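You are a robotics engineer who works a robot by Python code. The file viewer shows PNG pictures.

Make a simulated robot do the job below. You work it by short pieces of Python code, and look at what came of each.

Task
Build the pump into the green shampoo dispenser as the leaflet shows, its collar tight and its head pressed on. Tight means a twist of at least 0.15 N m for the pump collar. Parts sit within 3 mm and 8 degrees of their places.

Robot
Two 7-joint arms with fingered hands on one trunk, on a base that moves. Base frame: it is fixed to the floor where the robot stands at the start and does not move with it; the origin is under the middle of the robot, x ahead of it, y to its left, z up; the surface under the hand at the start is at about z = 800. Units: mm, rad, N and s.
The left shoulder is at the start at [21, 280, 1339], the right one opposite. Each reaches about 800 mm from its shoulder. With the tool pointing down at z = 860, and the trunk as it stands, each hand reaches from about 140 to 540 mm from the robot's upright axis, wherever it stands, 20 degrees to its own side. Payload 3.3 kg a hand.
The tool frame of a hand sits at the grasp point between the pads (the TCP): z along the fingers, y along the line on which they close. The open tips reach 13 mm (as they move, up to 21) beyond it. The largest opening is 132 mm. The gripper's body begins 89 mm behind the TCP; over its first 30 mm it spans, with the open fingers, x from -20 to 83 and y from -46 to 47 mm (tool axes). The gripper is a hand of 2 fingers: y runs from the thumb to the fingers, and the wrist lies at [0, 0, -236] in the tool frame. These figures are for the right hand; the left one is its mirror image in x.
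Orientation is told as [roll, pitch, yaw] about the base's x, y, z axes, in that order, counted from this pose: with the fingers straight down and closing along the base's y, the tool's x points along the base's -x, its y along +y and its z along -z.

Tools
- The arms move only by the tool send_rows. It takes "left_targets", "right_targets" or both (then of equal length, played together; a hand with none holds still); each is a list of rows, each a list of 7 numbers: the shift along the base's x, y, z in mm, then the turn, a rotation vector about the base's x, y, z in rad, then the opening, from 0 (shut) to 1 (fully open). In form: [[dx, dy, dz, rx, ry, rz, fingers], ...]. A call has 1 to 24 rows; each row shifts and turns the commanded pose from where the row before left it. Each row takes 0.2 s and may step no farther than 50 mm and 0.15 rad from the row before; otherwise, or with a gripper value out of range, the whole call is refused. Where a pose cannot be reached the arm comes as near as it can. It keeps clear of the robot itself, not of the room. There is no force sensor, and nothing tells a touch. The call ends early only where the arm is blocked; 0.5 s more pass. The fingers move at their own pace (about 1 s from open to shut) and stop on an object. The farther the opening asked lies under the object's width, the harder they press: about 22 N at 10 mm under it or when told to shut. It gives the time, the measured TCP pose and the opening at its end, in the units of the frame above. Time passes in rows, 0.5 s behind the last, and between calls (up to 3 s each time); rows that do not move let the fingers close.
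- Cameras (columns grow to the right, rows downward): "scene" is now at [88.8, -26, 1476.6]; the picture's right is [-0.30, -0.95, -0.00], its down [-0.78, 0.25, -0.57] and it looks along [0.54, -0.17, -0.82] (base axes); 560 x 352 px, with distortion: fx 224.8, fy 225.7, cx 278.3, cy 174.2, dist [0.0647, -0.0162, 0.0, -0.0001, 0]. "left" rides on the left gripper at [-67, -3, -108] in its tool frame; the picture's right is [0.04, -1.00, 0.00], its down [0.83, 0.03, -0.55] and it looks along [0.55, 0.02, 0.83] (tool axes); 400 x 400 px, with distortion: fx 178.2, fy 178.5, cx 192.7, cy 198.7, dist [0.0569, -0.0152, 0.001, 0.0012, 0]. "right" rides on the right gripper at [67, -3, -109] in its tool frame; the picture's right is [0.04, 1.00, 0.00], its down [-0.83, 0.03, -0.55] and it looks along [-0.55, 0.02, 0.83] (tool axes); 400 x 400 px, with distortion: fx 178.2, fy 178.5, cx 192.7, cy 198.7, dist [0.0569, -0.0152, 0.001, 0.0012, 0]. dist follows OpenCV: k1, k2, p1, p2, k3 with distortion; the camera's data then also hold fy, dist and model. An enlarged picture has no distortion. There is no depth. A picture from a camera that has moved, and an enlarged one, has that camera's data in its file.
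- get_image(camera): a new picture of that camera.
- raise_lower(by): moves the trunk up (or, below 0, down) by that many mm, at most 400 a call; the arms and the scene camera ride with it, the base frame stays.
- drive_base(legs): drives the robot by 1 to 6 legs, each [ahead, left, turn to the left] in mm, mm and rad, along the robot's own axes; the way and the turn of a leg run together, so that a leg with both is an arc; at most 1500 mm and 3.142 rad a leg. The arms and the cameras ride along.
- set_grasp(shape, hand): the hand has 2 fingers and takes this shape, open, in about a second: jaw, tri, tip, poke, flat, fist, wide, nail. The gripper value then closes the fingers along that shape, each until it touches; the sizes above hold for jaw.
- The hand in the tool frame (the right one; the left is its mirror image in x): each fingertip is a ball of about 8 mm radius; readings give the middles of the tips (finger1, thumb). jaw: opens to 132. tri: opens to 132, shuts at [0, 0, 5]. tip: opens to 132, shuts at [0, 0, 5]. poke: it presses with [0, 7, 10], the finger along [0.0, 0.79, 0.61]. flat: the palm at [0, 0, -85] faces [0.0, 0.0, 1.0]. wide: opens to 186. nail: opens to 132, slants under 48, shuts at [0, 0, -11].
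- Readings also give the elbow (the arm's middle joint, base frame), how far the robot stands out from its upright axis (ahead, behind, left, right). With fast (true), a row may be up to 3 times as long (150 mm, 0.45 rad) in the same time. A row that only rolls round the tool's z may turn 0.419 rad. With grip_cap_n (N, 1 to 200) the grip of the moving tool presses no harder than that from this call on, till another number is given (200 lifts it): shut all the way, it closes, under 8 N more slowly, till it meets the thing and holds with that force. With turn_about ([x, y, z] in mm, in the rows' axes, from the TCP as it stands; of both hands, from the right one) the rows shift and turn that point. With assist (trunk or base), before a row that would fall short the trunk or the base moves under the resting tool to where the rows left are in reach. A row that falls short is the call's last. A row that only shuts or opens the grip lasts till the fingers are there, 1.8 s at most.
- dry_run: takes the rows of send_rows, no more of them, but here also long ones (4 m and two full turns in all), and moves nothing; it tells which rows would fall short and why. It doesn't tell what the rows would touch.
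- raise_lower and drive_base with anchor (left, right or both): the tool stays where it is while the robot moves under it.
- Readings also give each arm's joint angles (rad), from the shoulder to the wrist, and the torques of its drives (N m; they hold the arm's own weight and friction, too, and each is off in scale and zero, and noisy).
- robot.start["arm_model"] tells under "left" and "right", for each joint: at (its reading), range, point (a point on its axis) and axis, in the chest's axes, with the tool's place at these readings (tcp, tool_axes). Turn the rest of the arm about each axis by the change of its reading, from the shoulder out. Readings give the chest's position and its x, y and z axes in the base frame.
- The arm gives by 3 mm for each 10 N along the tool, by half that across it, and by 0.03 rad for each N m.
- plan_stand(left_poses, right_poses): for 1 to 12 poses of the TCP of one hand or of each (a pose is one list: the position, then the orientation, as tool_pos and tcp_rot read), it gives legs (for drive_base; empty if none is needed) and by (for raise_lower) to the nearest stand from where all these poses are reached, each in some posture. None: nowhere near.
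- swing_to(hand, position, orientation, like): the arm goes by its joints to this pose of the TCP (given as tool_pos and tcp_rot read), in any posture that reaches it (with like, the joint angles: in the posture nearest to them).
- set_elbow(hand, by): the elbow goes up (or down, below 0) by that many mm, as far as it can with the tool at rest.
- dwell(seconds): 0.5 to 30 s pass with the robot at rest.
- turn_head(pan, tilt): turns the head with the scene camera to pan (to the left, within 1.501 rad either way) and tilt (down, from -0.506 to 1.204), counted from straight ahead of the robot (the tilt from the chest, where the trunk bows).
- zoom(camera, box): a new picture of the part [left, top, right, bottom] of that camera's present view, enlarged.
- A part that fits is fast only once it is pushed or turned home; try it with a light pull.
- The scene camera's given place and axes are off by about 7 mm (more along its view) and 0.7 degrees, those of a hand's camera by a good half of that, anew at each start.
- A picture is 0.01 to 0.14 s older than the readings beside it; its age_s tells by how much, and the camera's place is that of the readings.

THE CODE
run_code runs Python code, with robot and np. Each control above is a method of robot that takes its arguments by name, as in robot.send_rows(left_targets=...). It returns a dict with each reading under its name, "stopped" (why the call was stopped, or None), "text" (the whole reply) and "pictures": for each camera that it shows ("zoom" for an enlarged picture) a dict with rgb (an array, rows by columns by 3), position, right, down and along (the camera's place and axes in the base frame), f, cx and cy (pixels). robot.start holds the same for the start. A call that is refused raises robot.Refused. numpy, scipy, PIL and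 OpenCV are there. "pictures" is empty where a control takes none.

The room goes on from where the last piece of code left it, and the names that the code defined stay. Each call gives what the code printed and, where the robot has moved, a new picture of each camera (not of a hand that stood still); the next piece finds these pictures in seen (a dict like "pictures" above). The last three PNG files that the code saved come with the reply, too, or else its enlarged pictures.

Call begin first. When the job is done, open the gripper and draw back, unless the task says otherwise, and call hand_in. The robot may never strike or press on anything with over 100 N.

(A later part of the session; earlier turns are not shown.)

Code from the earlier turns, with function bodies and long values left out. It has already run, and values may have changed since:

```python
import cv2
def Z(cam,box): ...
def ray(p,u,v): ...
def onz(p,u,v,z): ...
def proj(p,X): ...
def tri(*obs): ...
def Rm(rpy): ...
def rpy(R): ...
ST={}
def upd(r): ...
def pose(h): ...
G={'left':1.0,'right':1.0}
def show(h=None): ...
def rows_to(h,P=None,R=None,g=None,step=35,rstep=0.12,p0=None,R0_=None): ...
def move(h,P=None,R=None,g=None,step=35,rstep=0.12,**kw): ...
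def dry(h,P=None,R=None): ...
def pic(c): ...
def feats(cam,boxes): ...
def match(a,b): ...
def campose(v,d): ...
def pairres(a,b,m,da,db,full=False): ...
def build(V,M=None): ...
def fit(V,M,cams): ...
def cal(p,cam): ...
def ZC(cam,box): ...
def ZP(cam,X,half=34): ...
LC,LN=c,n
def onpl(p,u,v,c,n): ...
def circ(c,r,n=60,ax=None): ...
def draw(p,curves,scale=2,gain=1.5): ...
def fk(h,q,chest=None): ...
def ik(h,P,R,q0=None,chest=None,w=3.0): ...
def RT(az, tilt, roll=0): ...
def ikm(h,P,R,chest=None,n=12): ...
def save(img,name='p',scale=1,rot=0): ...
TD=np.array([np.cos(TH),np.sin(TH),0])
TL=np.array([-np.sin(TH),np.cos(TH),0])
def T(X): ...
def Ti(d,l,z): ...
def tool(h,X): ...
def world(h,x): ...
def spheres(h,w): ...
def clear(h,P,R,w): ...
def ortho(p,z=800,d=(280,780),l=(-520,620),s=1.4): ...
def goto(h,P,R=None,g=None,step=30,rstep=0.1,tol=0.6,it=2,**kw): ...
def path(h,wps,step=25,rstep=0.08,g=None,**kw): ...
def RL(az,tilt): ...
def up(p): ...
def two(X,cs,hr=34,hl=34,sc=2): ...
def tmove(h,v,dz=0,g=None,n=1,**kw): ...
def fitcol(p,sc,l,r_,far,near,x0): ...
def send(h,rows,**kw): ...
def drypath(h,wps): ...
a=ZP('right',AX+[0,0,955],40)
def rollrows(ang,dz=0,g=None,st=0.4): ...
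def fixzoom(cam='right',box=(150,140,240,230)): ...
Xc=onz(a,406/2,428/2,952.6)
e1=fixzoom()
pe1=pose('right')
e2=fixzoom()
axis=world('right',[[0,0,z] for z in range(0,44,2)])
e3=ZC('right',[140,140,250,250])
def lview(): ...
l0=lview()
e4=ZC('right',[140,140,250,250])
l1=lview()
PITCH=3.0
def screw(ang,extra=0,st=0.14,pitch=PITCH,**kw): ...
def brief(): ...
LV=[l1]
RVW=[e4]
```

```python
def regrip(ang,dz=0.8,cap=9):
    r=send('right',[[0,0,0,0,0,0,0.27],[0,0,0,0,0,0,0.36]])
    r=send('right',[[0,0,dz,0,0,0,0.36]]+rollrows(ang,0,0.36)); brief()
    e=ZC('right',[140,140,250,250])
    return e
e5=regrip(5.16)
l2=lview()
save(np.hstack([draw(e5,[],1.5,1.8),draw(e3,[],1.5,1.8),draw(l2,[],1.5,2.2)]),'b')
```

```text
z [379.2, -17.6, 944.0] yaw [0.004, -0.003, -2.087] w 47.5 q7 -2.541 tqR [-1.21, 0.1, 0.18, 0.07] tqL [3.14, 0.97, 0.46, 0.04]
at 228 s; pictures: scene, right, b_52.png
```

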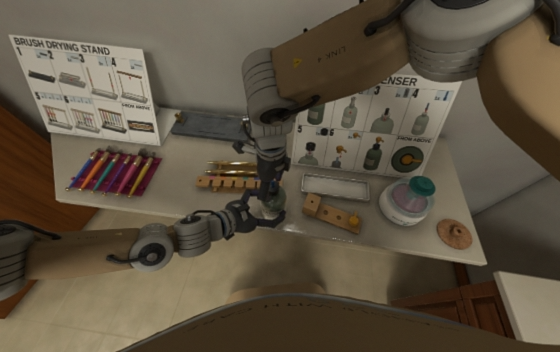

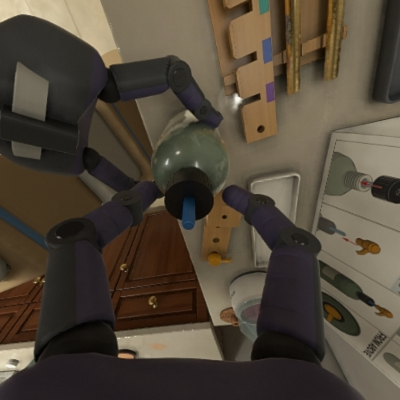

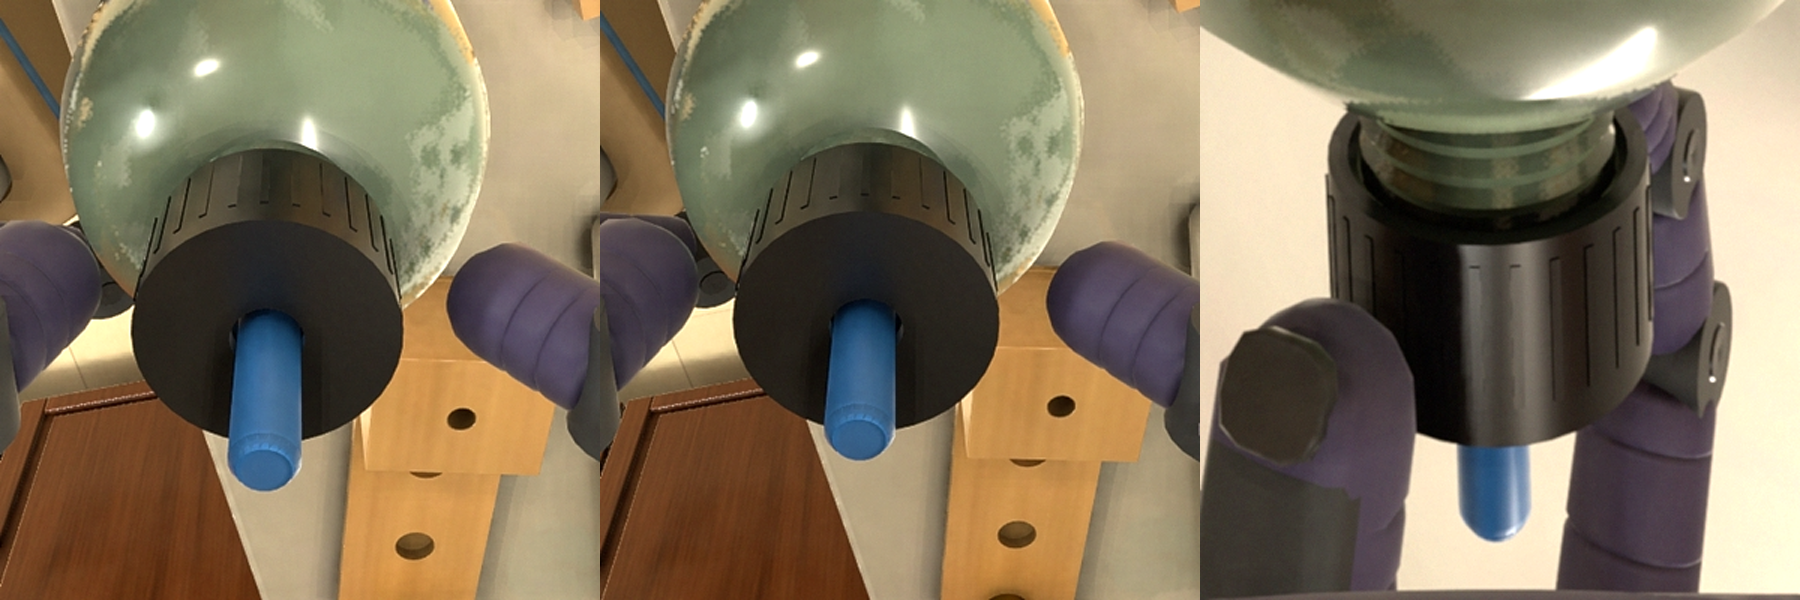

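```python
def stroke(total=5.16,part=0.86,cap=9,lim=0.22):
    r=send('right',[[0,0,0,0,0,0,0.0]],grip_cap_n=7)
    r=send('right',[[0,0,0,0,0,0,0.0]],grip_cap_n=cap); brief()
    L=[lview()];Rr=[ZC('right',[140,140,250,250])]; done=0
    while done<total-1e-6:
        r=screw(-part); done+=part; brief()
        L.append(lview()); Rr.append(ZC('right',[140,140,250,250]))
        if r['stopped'] or abs(ST['right_joint torques'][6]-0.09)>lim-0.09: break
    idx=np.unique(np.linspace(0,len(L)-1,4).round().astype(int))
    save(np.vstack([np.hstack([draw(Rr[i],[],1.1,1.8) for i in idx]),np.hstack([draw(L[i],[],1.1,2.2) for i in idx])]),'b')
    return done,L,Rr
r=tmove('right',[0,-0.8,0],2)
done,L2,R2_=stroke(); print(done)
```

```text
z [376.3, -18.6, 945.7] yaw [0.004, -0.004, -2.092] w 28.3 q7 -2.534 tqR [-1.05, 0.0, -0.09, 0.1] tqL [3.15, 0.91, 0.47, 0.02]
z [376.4, -18.3, 945.5] yaw [0.0, 0.0, -2.955] w 27.9 q7 -1.789 tqR [-0.7, -0.31, -0.02, 0.07] tqL [2.96, 0.74, 0.3, -0.01]
z [376.3, -16.7, 945.0] yaw [-0.001, -0.003, 2.471] w 27.9 q7 -1.014 tqR [0.39, -0.92, 0.37, 0.09] tqL [0.74, -0.03, 0.17, 0.19]
z [377.4, -18.9, 944.5] yaw [0.005, -0.002, 1.607] w 28.0 q7 -0.152 tqR [0.39, -0.83, 0.45, 0.1] tqL [0.58, -0.02, -0.13, 0.12]
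z [377.9, -18.5, 944.5] yaw [0.002, 0.003, 0.749] w 28.0 q7 0.707 tqR [0.48, -0.39, 0.64, 0.13] tqL [2.14, 0.95, 0.22, 0.17]
z [377.4, -19.1, 944.1] yaw [0.002, 0.004, -0.11] w 28.0 q7 1.562 tqR [0.32, 0.1, 0.47, 0.08] tqL [3.25, 0.76, 0.27, 0.07]
z [377.7, -19.3, 943.3] yaw [0.002, -0.002, -0.969] w 28.1 q7 2.403 tqR [0.27, -0.31, 0.01, 0.14] tqL [3.04, 0.76, 0.6, 0.1]
5.16
at 242 s; pictures: scene, right, b_53.png
```

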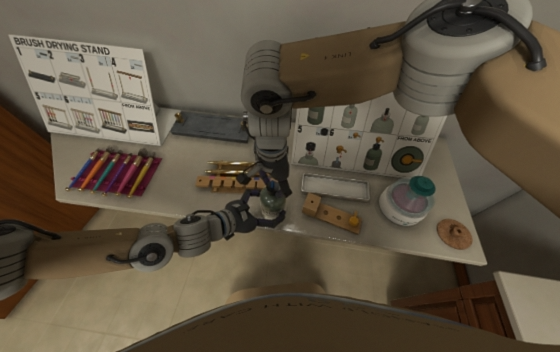

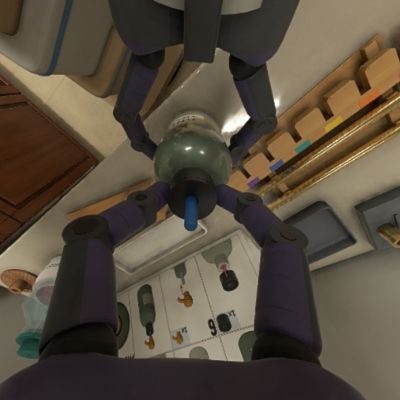

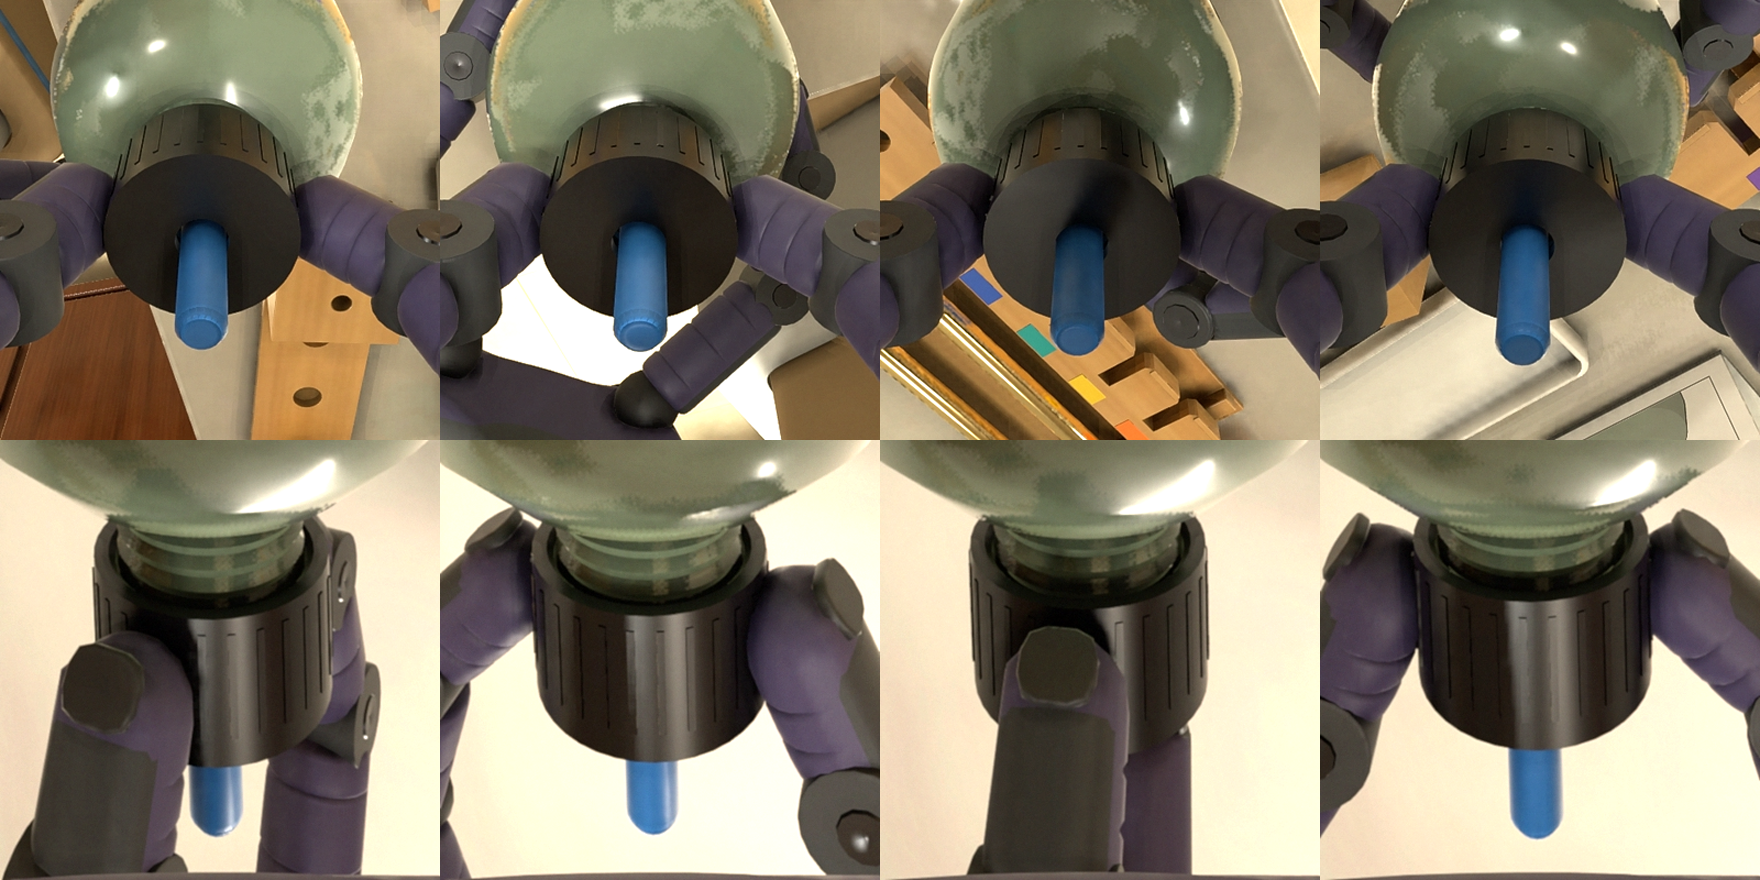

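```python
e6=regrip(5.16,dz=0.8)
done,L3,R3_=stroke(part=0.645); print(done)
```

```text
z [375.8, -19.4, 945.5] yaw [0.001, -0.002, -2.091] w 46.8 q7 -2.534 tqR [-0.65, 0.02, 0.17, 0.05] tqL [3.84, 0.92, 0.49, 0.02]
z [375.9, -19.8, 945.4] yaw [0.001, -0.003, -2.091] w 29.4 q7 -2.536 tqR [-1.19, 0.13, 0.02, 0.09] tqL [3.53, 0.83, 0.67, 0.02]
z [377.1, -17.7, 943.8] yaw [0.003, -0.002, -2.743] w 29.4 q7 -1.977 tqR [-1.04, 0.16, -0.18, 0.13] tqL [2.91, 0.83, 0.64, 0.06]
z [377.0, -18.1, 943.3] yaw [0.001, -0.004, 2.894] w 29.6 q7 -1.414 tqR [-0.43, -0.7, -0.18, 0.11] tqL [2.98, 0.73, 0.35, 0.12]
z [377.0, -18.9, 944.2] yaw [0.003, 0.002, 2.255] w 29.6 q7 -0.812 tqR [-0.27, -0.39, -0.09, 0.06] tqL [3.33, 0.53, 0.42, 0.02]
z [377.2, -19.2, 942.8] yaw [0.002, -0.001, 1.608] w 29.7 q7 -0.164 tqR [0.13, -0.78, 0.13, 0.1] tqL [2.36, 1.05, -0.06, 0.07]
z [376.7, -19.0, 942.3] yaw [0.001, 0.0, 0.96] w 30.0 q7 0.471 tqR [1.12, -0.87, 0.61, 0.15] tqL [2.22, 1.0, -0.11, 0.25]
z [378.4, -17.6, 943.1] yaw [0.0, 0.002, 0.317] w 30.0 q7 1.15 tqR [0.5, -0.42, 0.49, 0.06] tqL [3.31, 1.65, 0.29, 0.13]
z [377.8, -17.6, 941.6] yaw [0.002, -0.002, -0.33] w 30.1 q7 1.784 tqR [0.51, -0.03, 0.62, 0.13] tqL [1.92, 1.36, 0.47, 0.07]
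z [377.6, -17.8, 941.3] yaw [0.002, 0.0, -0.975] w 30.0 q7 2.41 tqR [0.36, 0.11, 0.37, 0.14] tqL [2.97, 1.16, 0.35, 0.04]
5.16
at 259 s; pictures: scene, right, b_54.png
```

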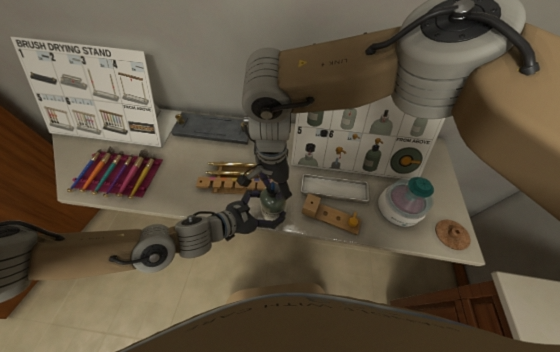

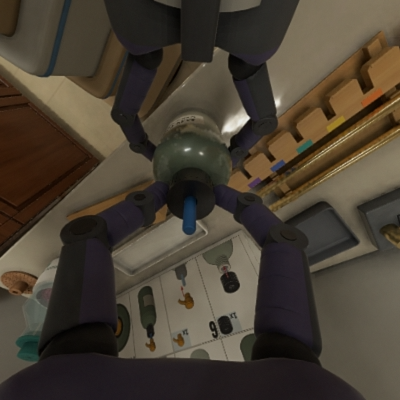

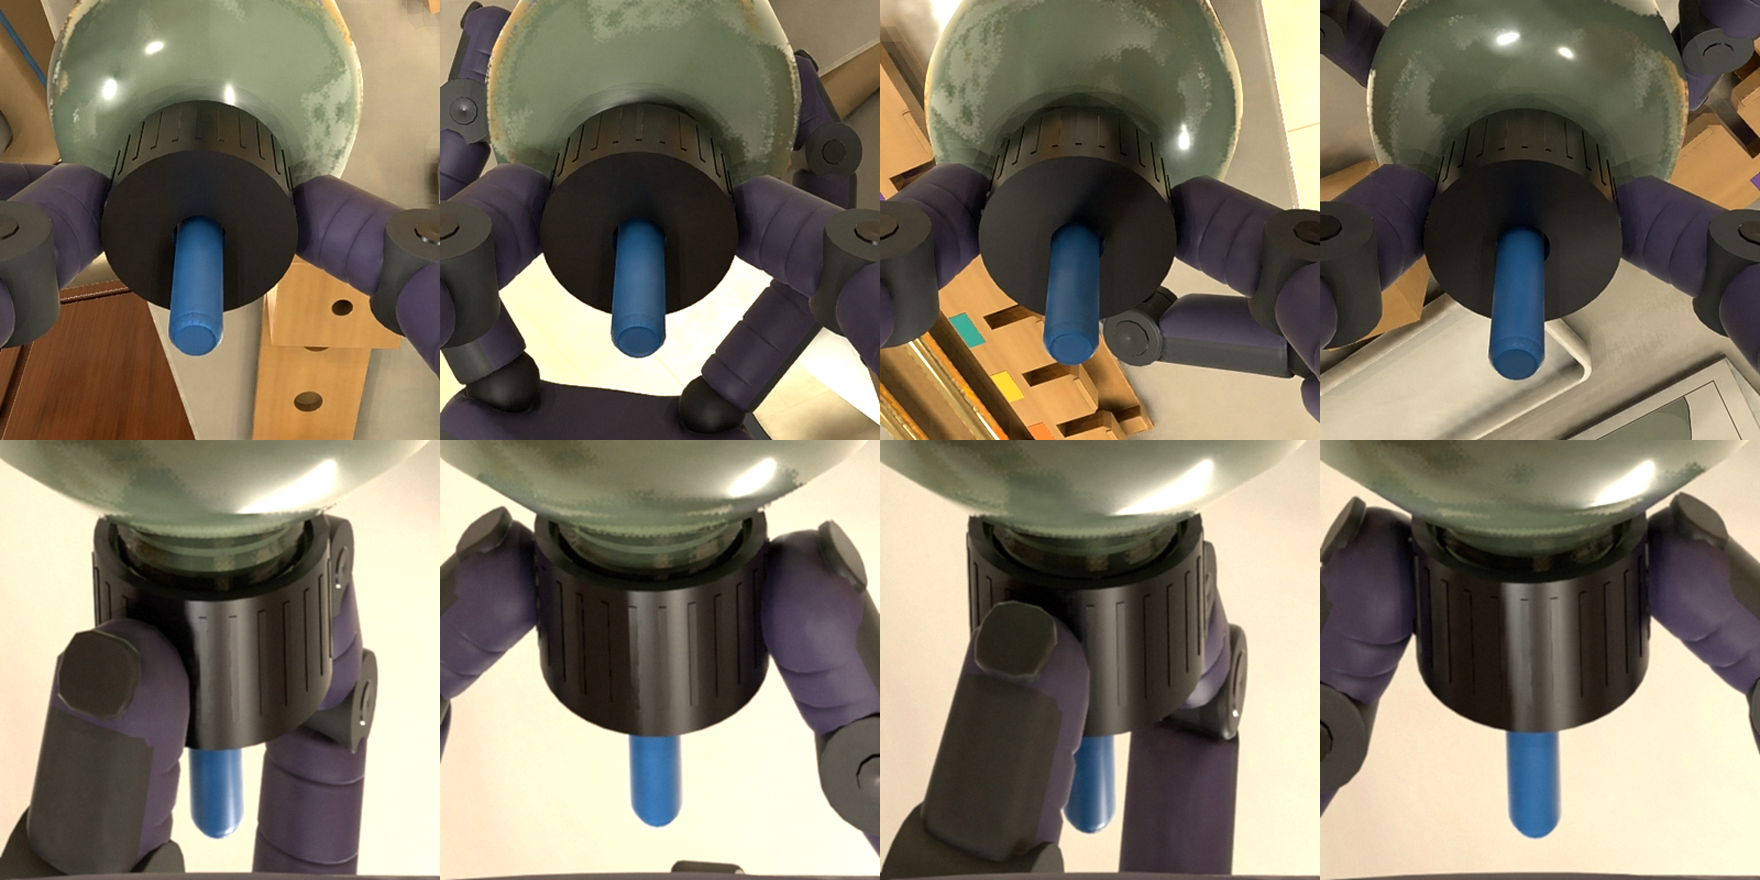

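```python
e7=regrip(5.16,dz=0.3)
done,L4,R4_=stroke(total=5.04,part=0.28,cap=10,lim=0.21); print(done)
```

```text
z [377.9, -18.7, 940.4] yaw [0.001, -0.003, -2.088] w 47.8 q7 -2.557 tqR [-0.59, 0.13, 0.02, 0.11] tqL [3.67, 0.74, 0.53, 0.01]
z [376.9, -19.2, 940.1] yaw [0.004, -0.003, -2.093] w 31.3 q7 -2.553 tqR [-0.99, 0.17, 0.11, 0.09] tqL [3.14, 1.07, 0.45, 0.0]
z [375.3, -18.6, 940.3] yaw [-0.001, -0.003, -2.371] w 31.1 q7 -2.316 tqR [-1.12, 0.39, 0.18, 0.15] tqL [3.06, 1.06, 0.46, 0.0]
z [376.2, -19.8, 940.0] yaw [0.004, 0.002, -2.65] w 30.4 q7 -2.068 tqR [-0.48, -0.16, 0.15, 0.24] tqL [2.79, 1.13, 0.31, 0.08]
0.56
at 267 s; pictures: scene, right, b_55.png
```

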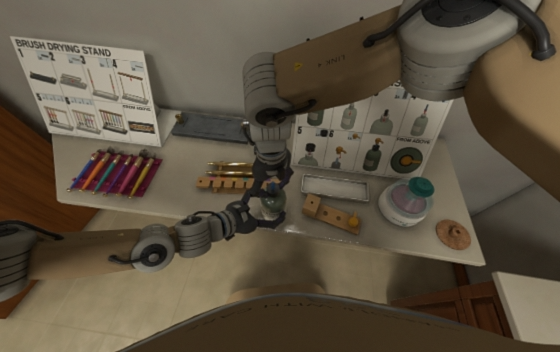

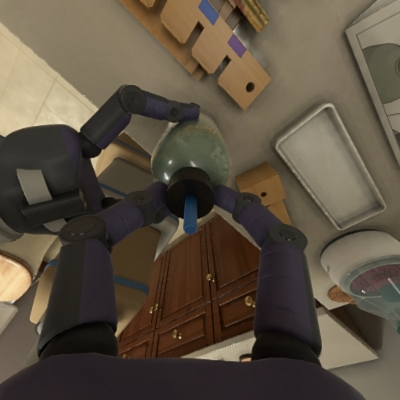

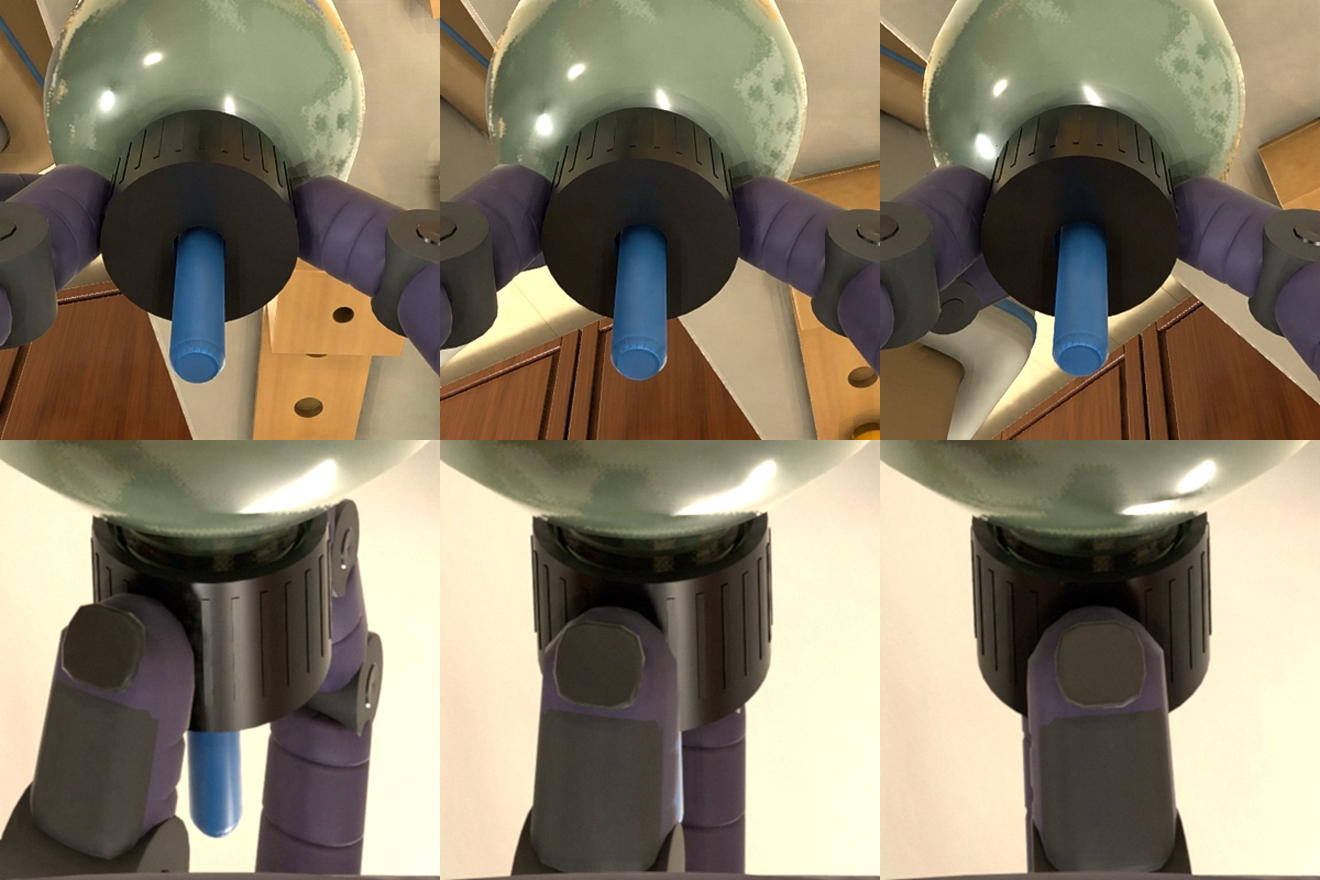

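```python
def tq(n=6):
    A=[];B=[]
    for i in range(n):
        upd(robot.dwell(seconds=0.5)); A.append(ST['right_joint torques']); B.append(ST['left_joint torques'])
    A=np.array(A);B=np.array(B); print('R7 %.3f +- %.3f'%(A[:,6].mean(),A[:,6].std()),'R',A.mean(0)[3:],'L',B.mean(0)[3:],'yaw',ST['right_tcp_rot'][2],'q7',ST['right_joint angles'][6],'w',ST['right_gripper_width'])
    return A[:,6].mean()
t0=tq()
TV=[ZC('right',[155,150,225,220])]; TL_=[ZC('left',[140,130,260,250])]
for i in range(3):
    r=screw(-0.08); t=tq(5)
    TV.append(ZC('right',[155,150,225,220])); TL_.append(ZC('left',[140,130,260,250]))
    if t>0.36: break
save(np.vstack([np.hstack([draw(x,[],1.1,2.5) for x in TV]),np.hstack([draw(x,[],1.1,1.6) for x in TL_])]),'b')
```

```text
R7 0.215 +- 0.021 R [-0.345 -0.033  0.322  0.215] L [2.52  1.262 0.297 0.097] yaw -2.648 q7 -2.072 w 30.4
R7 0.248 +- 0.004 R [-0.352  0.074  0.338  0.248] L [2.582 1.244 0.24  0.122] yaw -2.726 q7 -2.004 w 30.2
R7 0.268 +- 0.012 R [-0.386  0.388  0.168  0.268] L [2.948 1.186 0.408 0.104] yaw -2.809 q7 -1.936 w 30.2
R7 0.288 +- 0.013 R [-0.276  0.204  0.258  0.288] L [2.72  1.25  0.378 0.106] yaw -2.879 q7 -1.874 w 30.4
at 279 s; pictures: scene, right, b_56.png
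```

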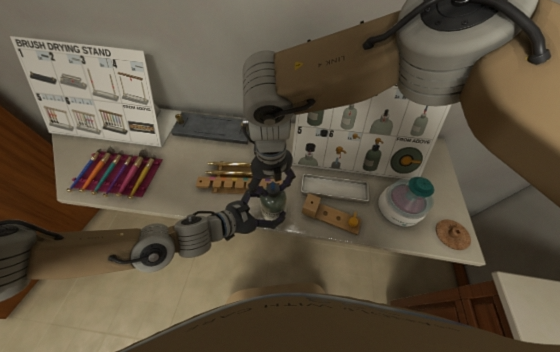

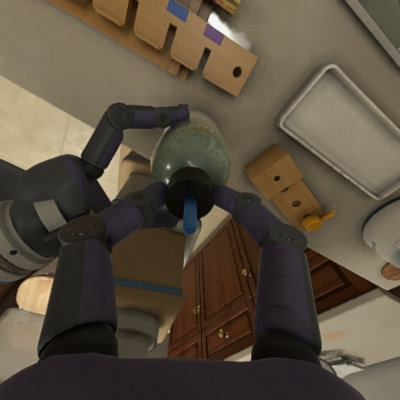

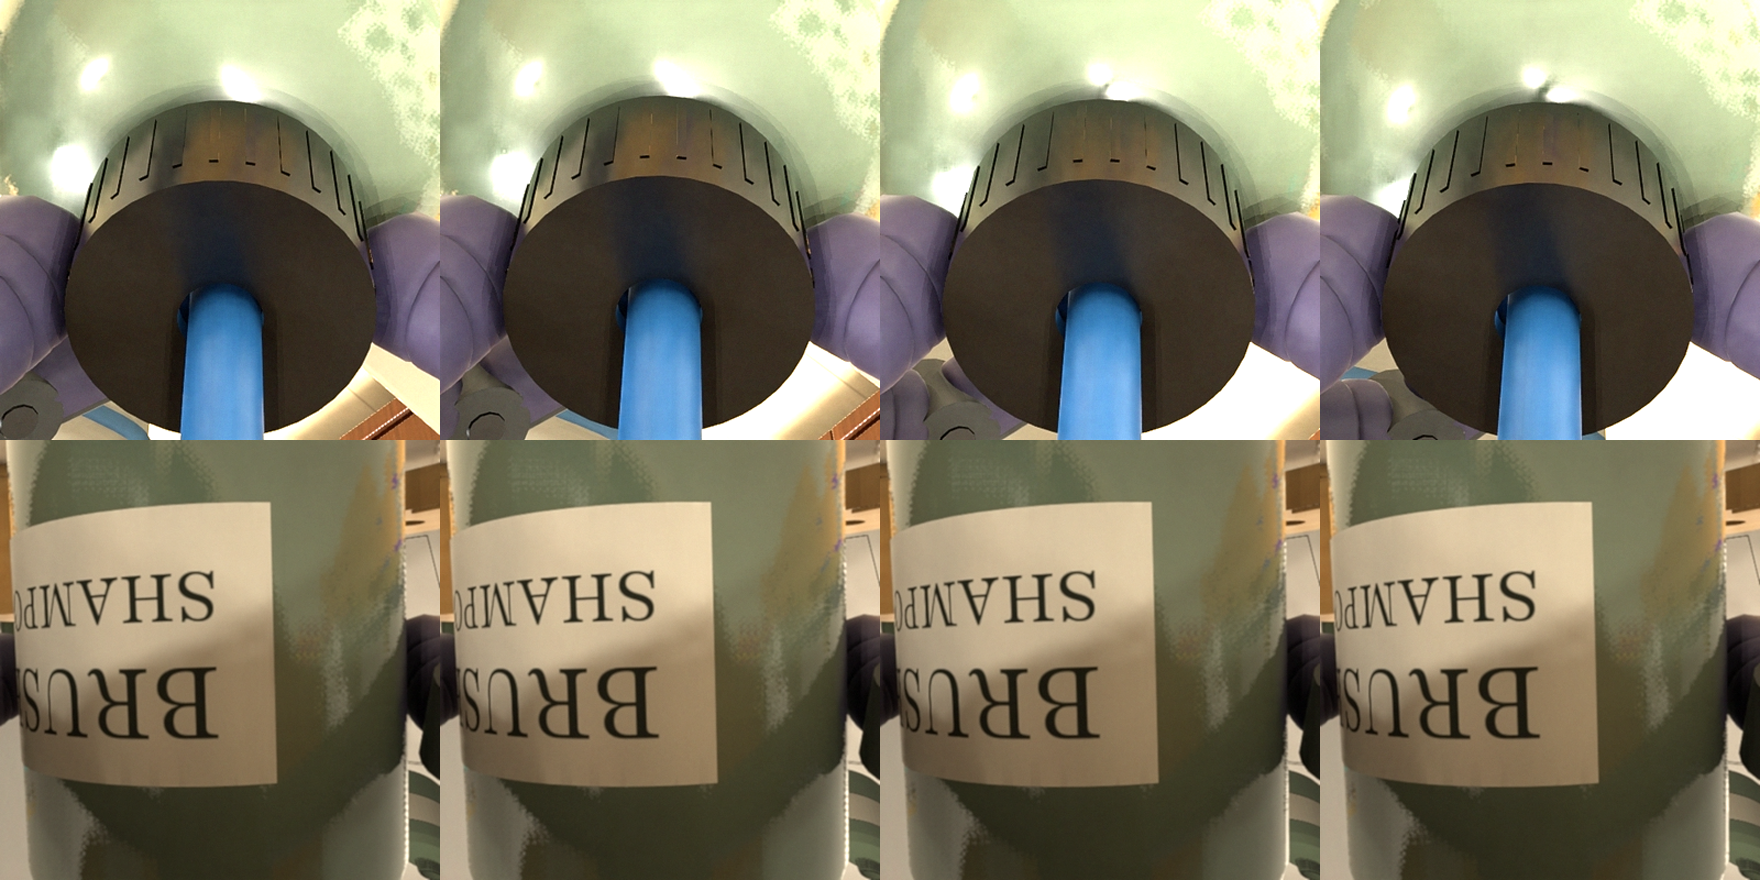

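```python
r=send('right',[[0,0,0,0,0,0,0]]*2,grip_cap_n=17); tq(4)
TV=[ZC('right',[155,150,225,220])]; TL_=[ZC('left',[140,130,260,250])]
for i in range(4):
    r=screw(-0.05); t=tq(5)
    TV.append(ZC('right',[155,150,225,220])); TL_.append(ZC('left',[140,130,260,250]))
    if t>0.36: break
save(np.vstack([np.hstack([draw(x,[],.9,2.5) for x in TV]),np.hstack([draw(x,[],.9,1.6) for x in TL_])]),'b')
```

```text
R7 0.302 +- 0.008 R [-0.3   -0.048  0.195  0.302] L [2.625 1.232 0.348 0.147] yaw -2.879 q7 -1.876 w 29.9
R7 0.340 +- 0.006 R [ 0.106 -0.318  0.524  0.34 ] L [2.28  1.342 0.014 0.188] yaw -2.934 q7 -1.827 w 29.9
R7 0.370 +- 0.009 R [-0.362  0.074  0.132  0.37 ] L [2.67 1.34 0.23 0.17] yaw -2.979 q7 -1.782 w 29.9
at 288 s; pictures: scene, right, b_57.png
```

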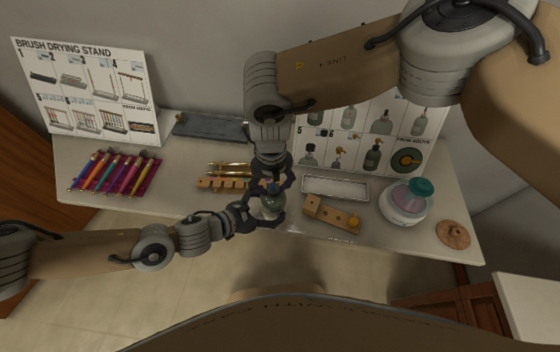

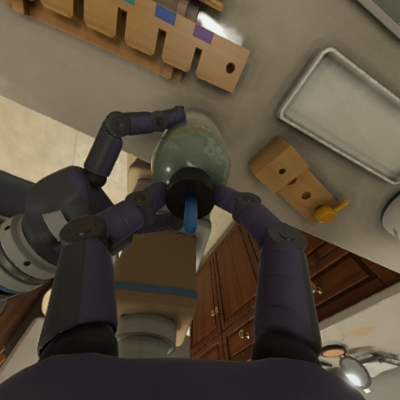

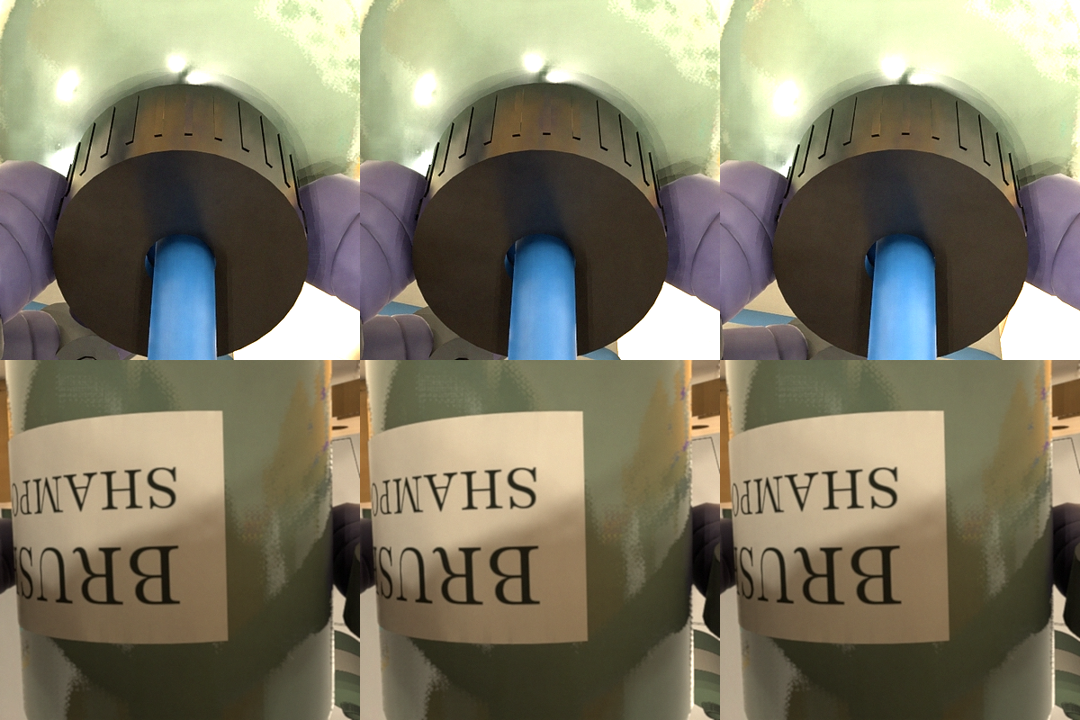

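```python
v0=ZC('left',[160,270,245,355])
r=send('right',[[0,0,0,0,0,0,0.22],[0,0,0,0,0,0,0.27],[0,0,0,0,0,0,0.38]]); tq(5)
v1=ZC('right',[155,150,225,220]); v2=ZC('left',[160,270,245,355])
r=send('right',[[0,0,10,0,0,0,0.38]]*6); show('right')
v3=ZC('left',[160,270,245,355])
save(np.hstack([draw(TV[-1],[],.9,2.5),draw(v1,[],.9,2.5),draw(v0,[],.9,2.2),draw(v2,[],.9,2.2),draw(v3,[],.9,2.2)]),'b')
```

```text
R7 0.084 +- 0.005 R [-0.256  0.084  0.102  0.084] L [2.934 1.04  0.43  0.046] yaw -2.993 q7 -1.773 w 50.9
right pos [375.5, -17.7, 1001.9] rot [0.004, 0.007, -2.991] w 50.9 q [1.815, -0.173, -1.93, 1.367, -1.223, 0.3, -1.74] tq [13.18, 0.79, 5.19, -0.85, 0.02, 0.16, 0.04] elb [297.4, -202.7, 1362.0]
at 294 s; pictures: scene, right, b_58.png
```

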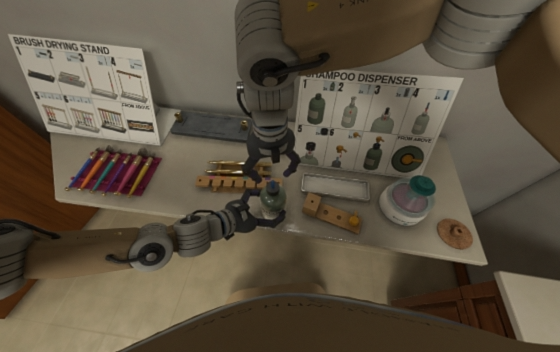

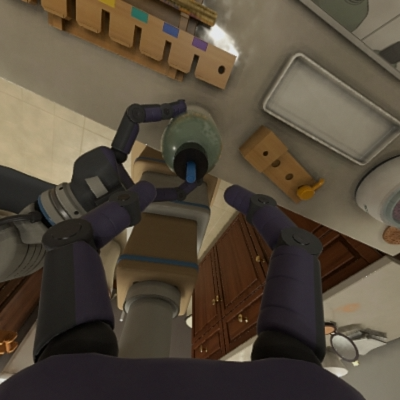

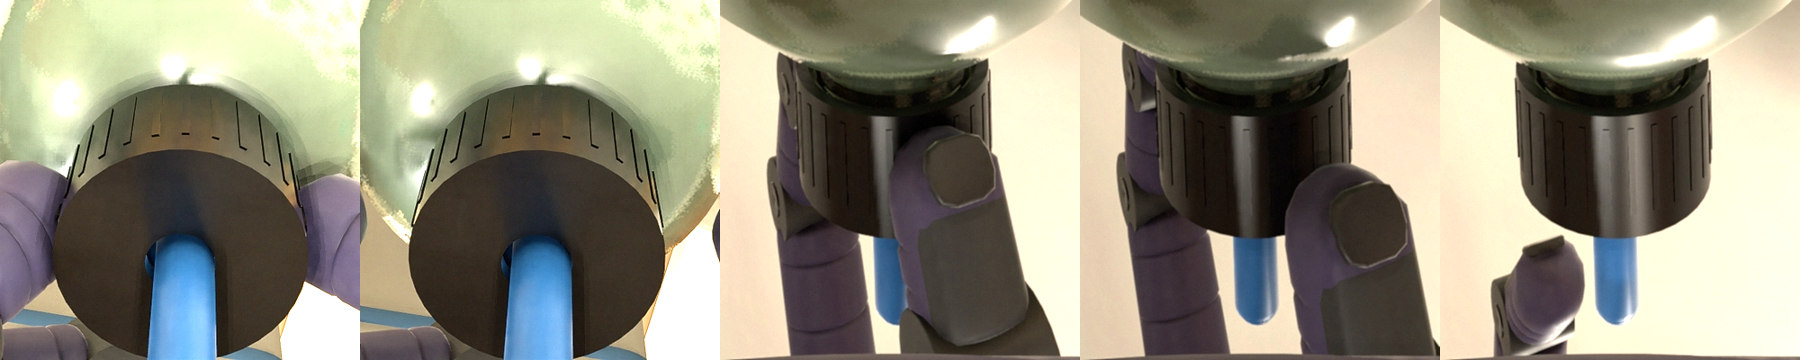

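```python
r=send('right',[[0,-10,5,0,0,0,0.38]]*4)
r=send('right',rollrows(-(2*np.pi-2.991)-0.3,0,0.38))
r=path('right',[([370,-280,1030],RT(-0.3,0.0))],step=25); show('right')
def rect(p,c,w,h,s):
    n=LN/np.linalg.norm(LN); ex=-TL; ey=np.cross(n,ex); ey*=np.sign(ey[2])
    U,Vv=np.meshgrid(np.arange(-w/2,w/2,1/s),np.arange(h/2,-h/2,-1/s))
    X=c+U.ravel()[:,None]*ex+Vv.ravel()[:,None]*ey
    Y=X-p['position']; cc=np.c_[Y@p['right'],Y@p['down']]/(Y@p['along'])[:,None]*p['f']+[p['cx'],p['cy']]
    return cv2.remap(p['rgb'],cc[:,0].reshape(U.shape).astype(np.float32),cc[:,1].reshape(U.shape).astype(np.float32),cv2.INTER_CUBIC)
def leafpt(l,z): 
    d=((LC@LN)-l*(TL@LN)-z*LN[2])/(TD@LN); return Ti(d,l,z)
outs=[]
for l in (-115,-215,-315):
    c=leafpt(l,860); outs.append(np.clip(rect(ZP('right',c,45),c,110,130,5)*1.6,0,255))
save(np.hstack(outs),'leaf')
```

```text
right pos [371.6, -279.1, 1030.1] rot [0.004, -0.002, -0.296] w 50.9 q [1.99, 0.663, -2.051, 1.948, -1.246, 0.216, 1.539] tq [12.34, -2.23, 5.9, -0.45, 0.01, 0.14, 0.09] elb [252.6, -437.8, 1391.2]
at 300 s; pictures: scene, right, leaf_59.png
```

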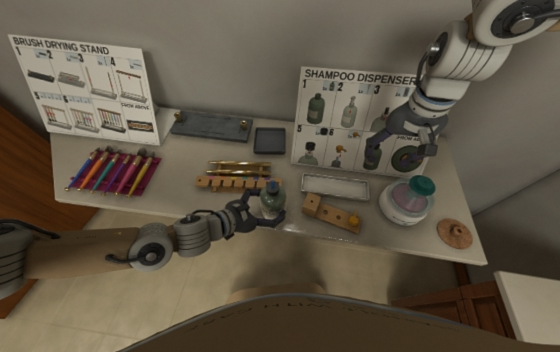

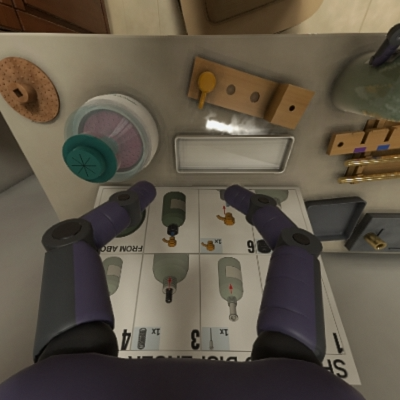

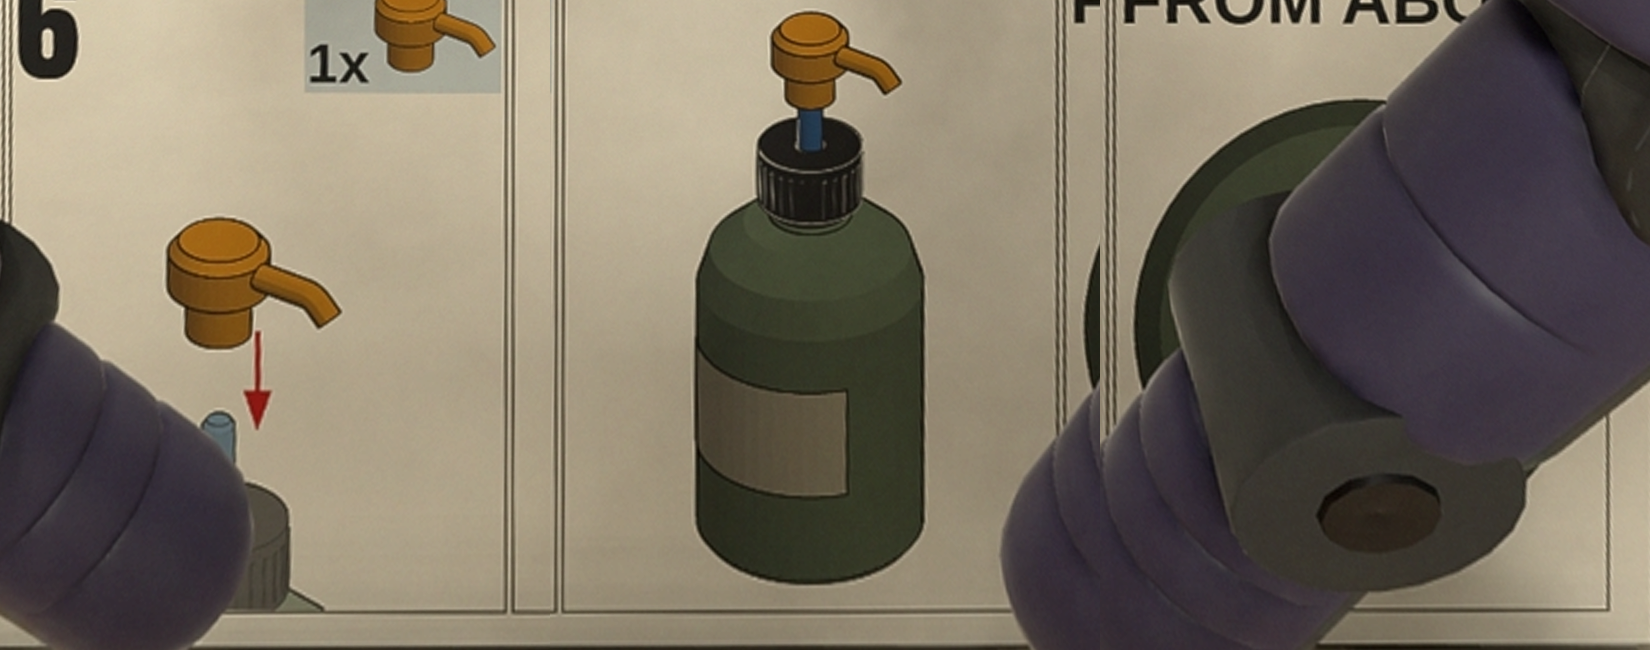

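```python
r=send('left',[[0,0,0,0,0,0,0.52],[0,0,0,0,0,0,0.57],[0,0,0,0,0,0,0.64],[0,0,0,0,0,0,0.75]])
p,R=pose('left')
AX=np.array([377.5,-18.7,0]); az=-1.05
PLV=AX+[-105*np.cos(az),-105*np.sin(az),958]
wps=[(p-R[:,2]*90,R),(PLV,RL(az,0.92))]
if drypath('left',wps): r=path('left',wps,step=15)
HD=np.array([313,-242,830.]); RHD=RT(2.27,0)
r=send('right',rollrows(2.57,0,0.32))
h0=None
r=move('right',HD+[0,0,90],RHD,step=25); h0=ZP('right',HD,45)
r=move('right',HD+[0,0,32],RHD,step=15); show()
h1=ZP('right',HD,50); lb=ZP('left',AX+[0,0,890],85)
cs=[circ(HD,12.3),circ(AX+[0,0,945],16.3),circ(AX+[0,0,800],36)]
save(np.hstack([draw(h0,cs,1.5),draw(h1,cs,1.5),draw(lb,cs,1.5)]),'b')
```

```text
3 every row is in reach
left pos [325.4, 72.1, 958.6] rot [-0.006, 0.925, 2.087] w 95.6 q [1.044, 0.873, -1.855, 2.232, -0.044, -0.548, -0.499] tq [9.06, 2.47, 5.15, 3.26, 0.96, 0.35, -0.04] elb [197.0, 486.6, 1200.4]
right pos [312.9, -242.5, 864.8] rot [0.003, 0.001, 2.271] w 41.5 q [1.532, 0.522, -2.173, 1.911, -0.988, -0.236, -0.942] tq [11.96, 0.07, 4.83, 1.89, 0.13, 0.02, 0.07] elb [282.0, -402.7, 1282.9]
at 311 s; pictures: scene, right, left, b_60.png
```

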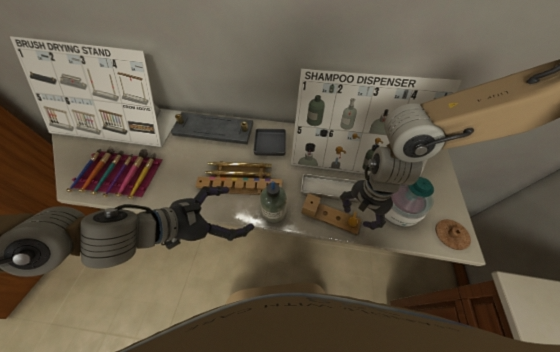

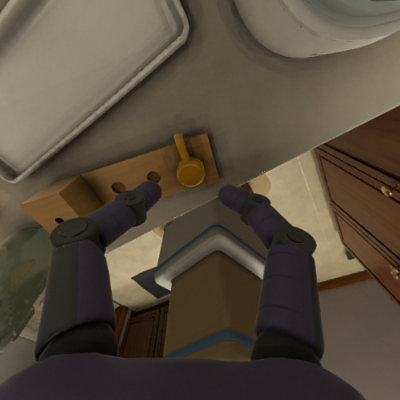

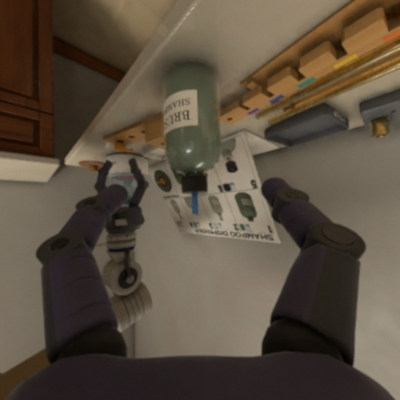

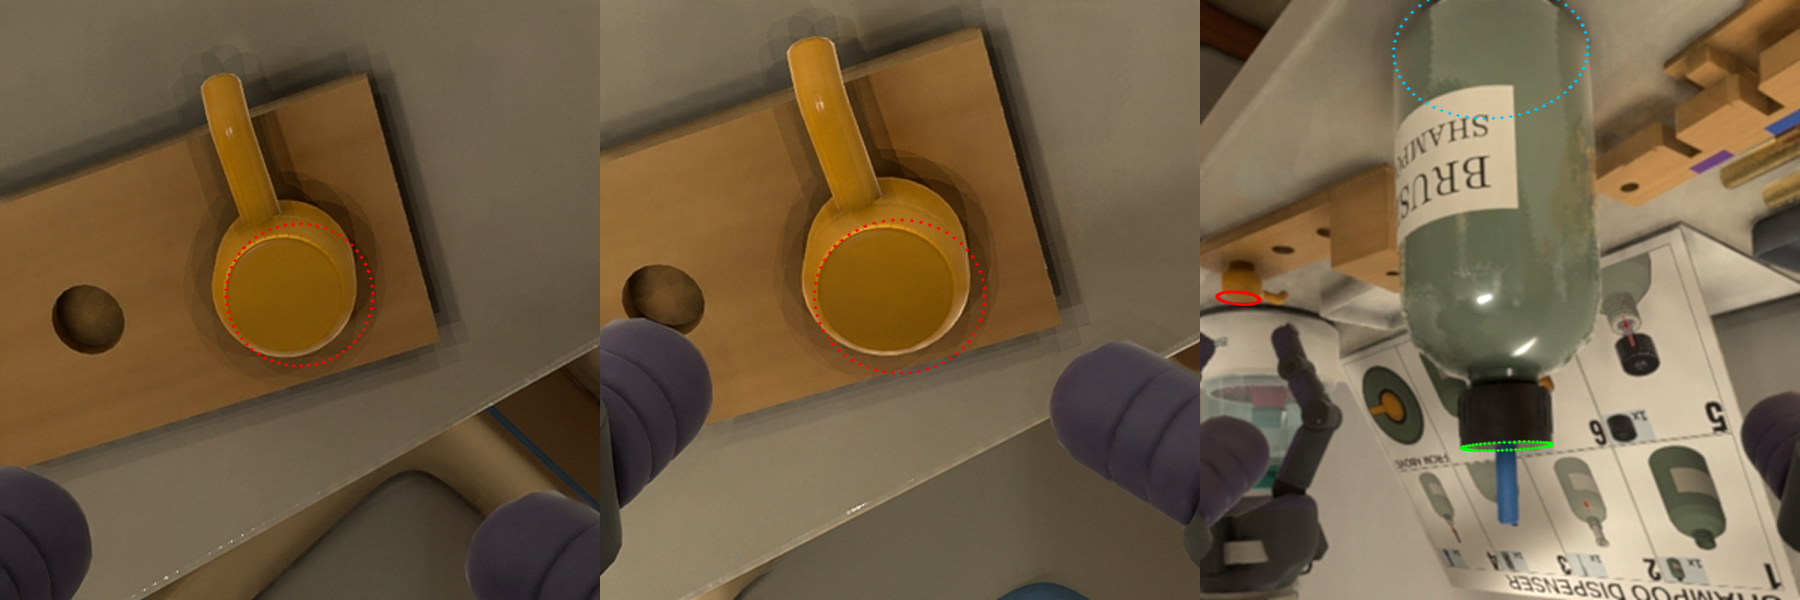

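```python
Xh=onz(h1,285/1.5,289/1.5,830); print(Xh,onz(h0,284/1.5,292/1.5,830))
tipn=onz(h1,211/1.5,48/1.5,817); print('nozzle az',np.arctan2(*(tipn-Xh)[[1,0]]),tipn)
r=move('right',Xh+[0,0,1]+RHD@[0,1.6,0],RHD,step=8); show('right')
h2=ZP('right',Xh,50); lh=ZP('left',Xh,34)
axis=world('right',[[0,-1.6,z] for z in range(0,26,2)])
save(np.hstack([draw(h2,[axis],2),draw(lh,[axis],2)]),'b')
```

```text
[ 315.554 -241.843  830.   ] [ 315.334 -240.904  830.   ]
nozzle az -0.4993234660173335 [ 343.688 -257.188  817.   ]
right pos [315.0, -241.8, 829.4] rot [-0.003, -0.005, 2.27] w 41.5 q [1.44, 0.501, -2.192, 1.799, -0.915, -0.262, -1.025] tq [11.71, -0.49, 4.86, 1.5, 0.17, 0.03, 0.05] elb [284.6, -399.5, 1260.5]
at 312 s; pictures: scene, right, b_61.png
```

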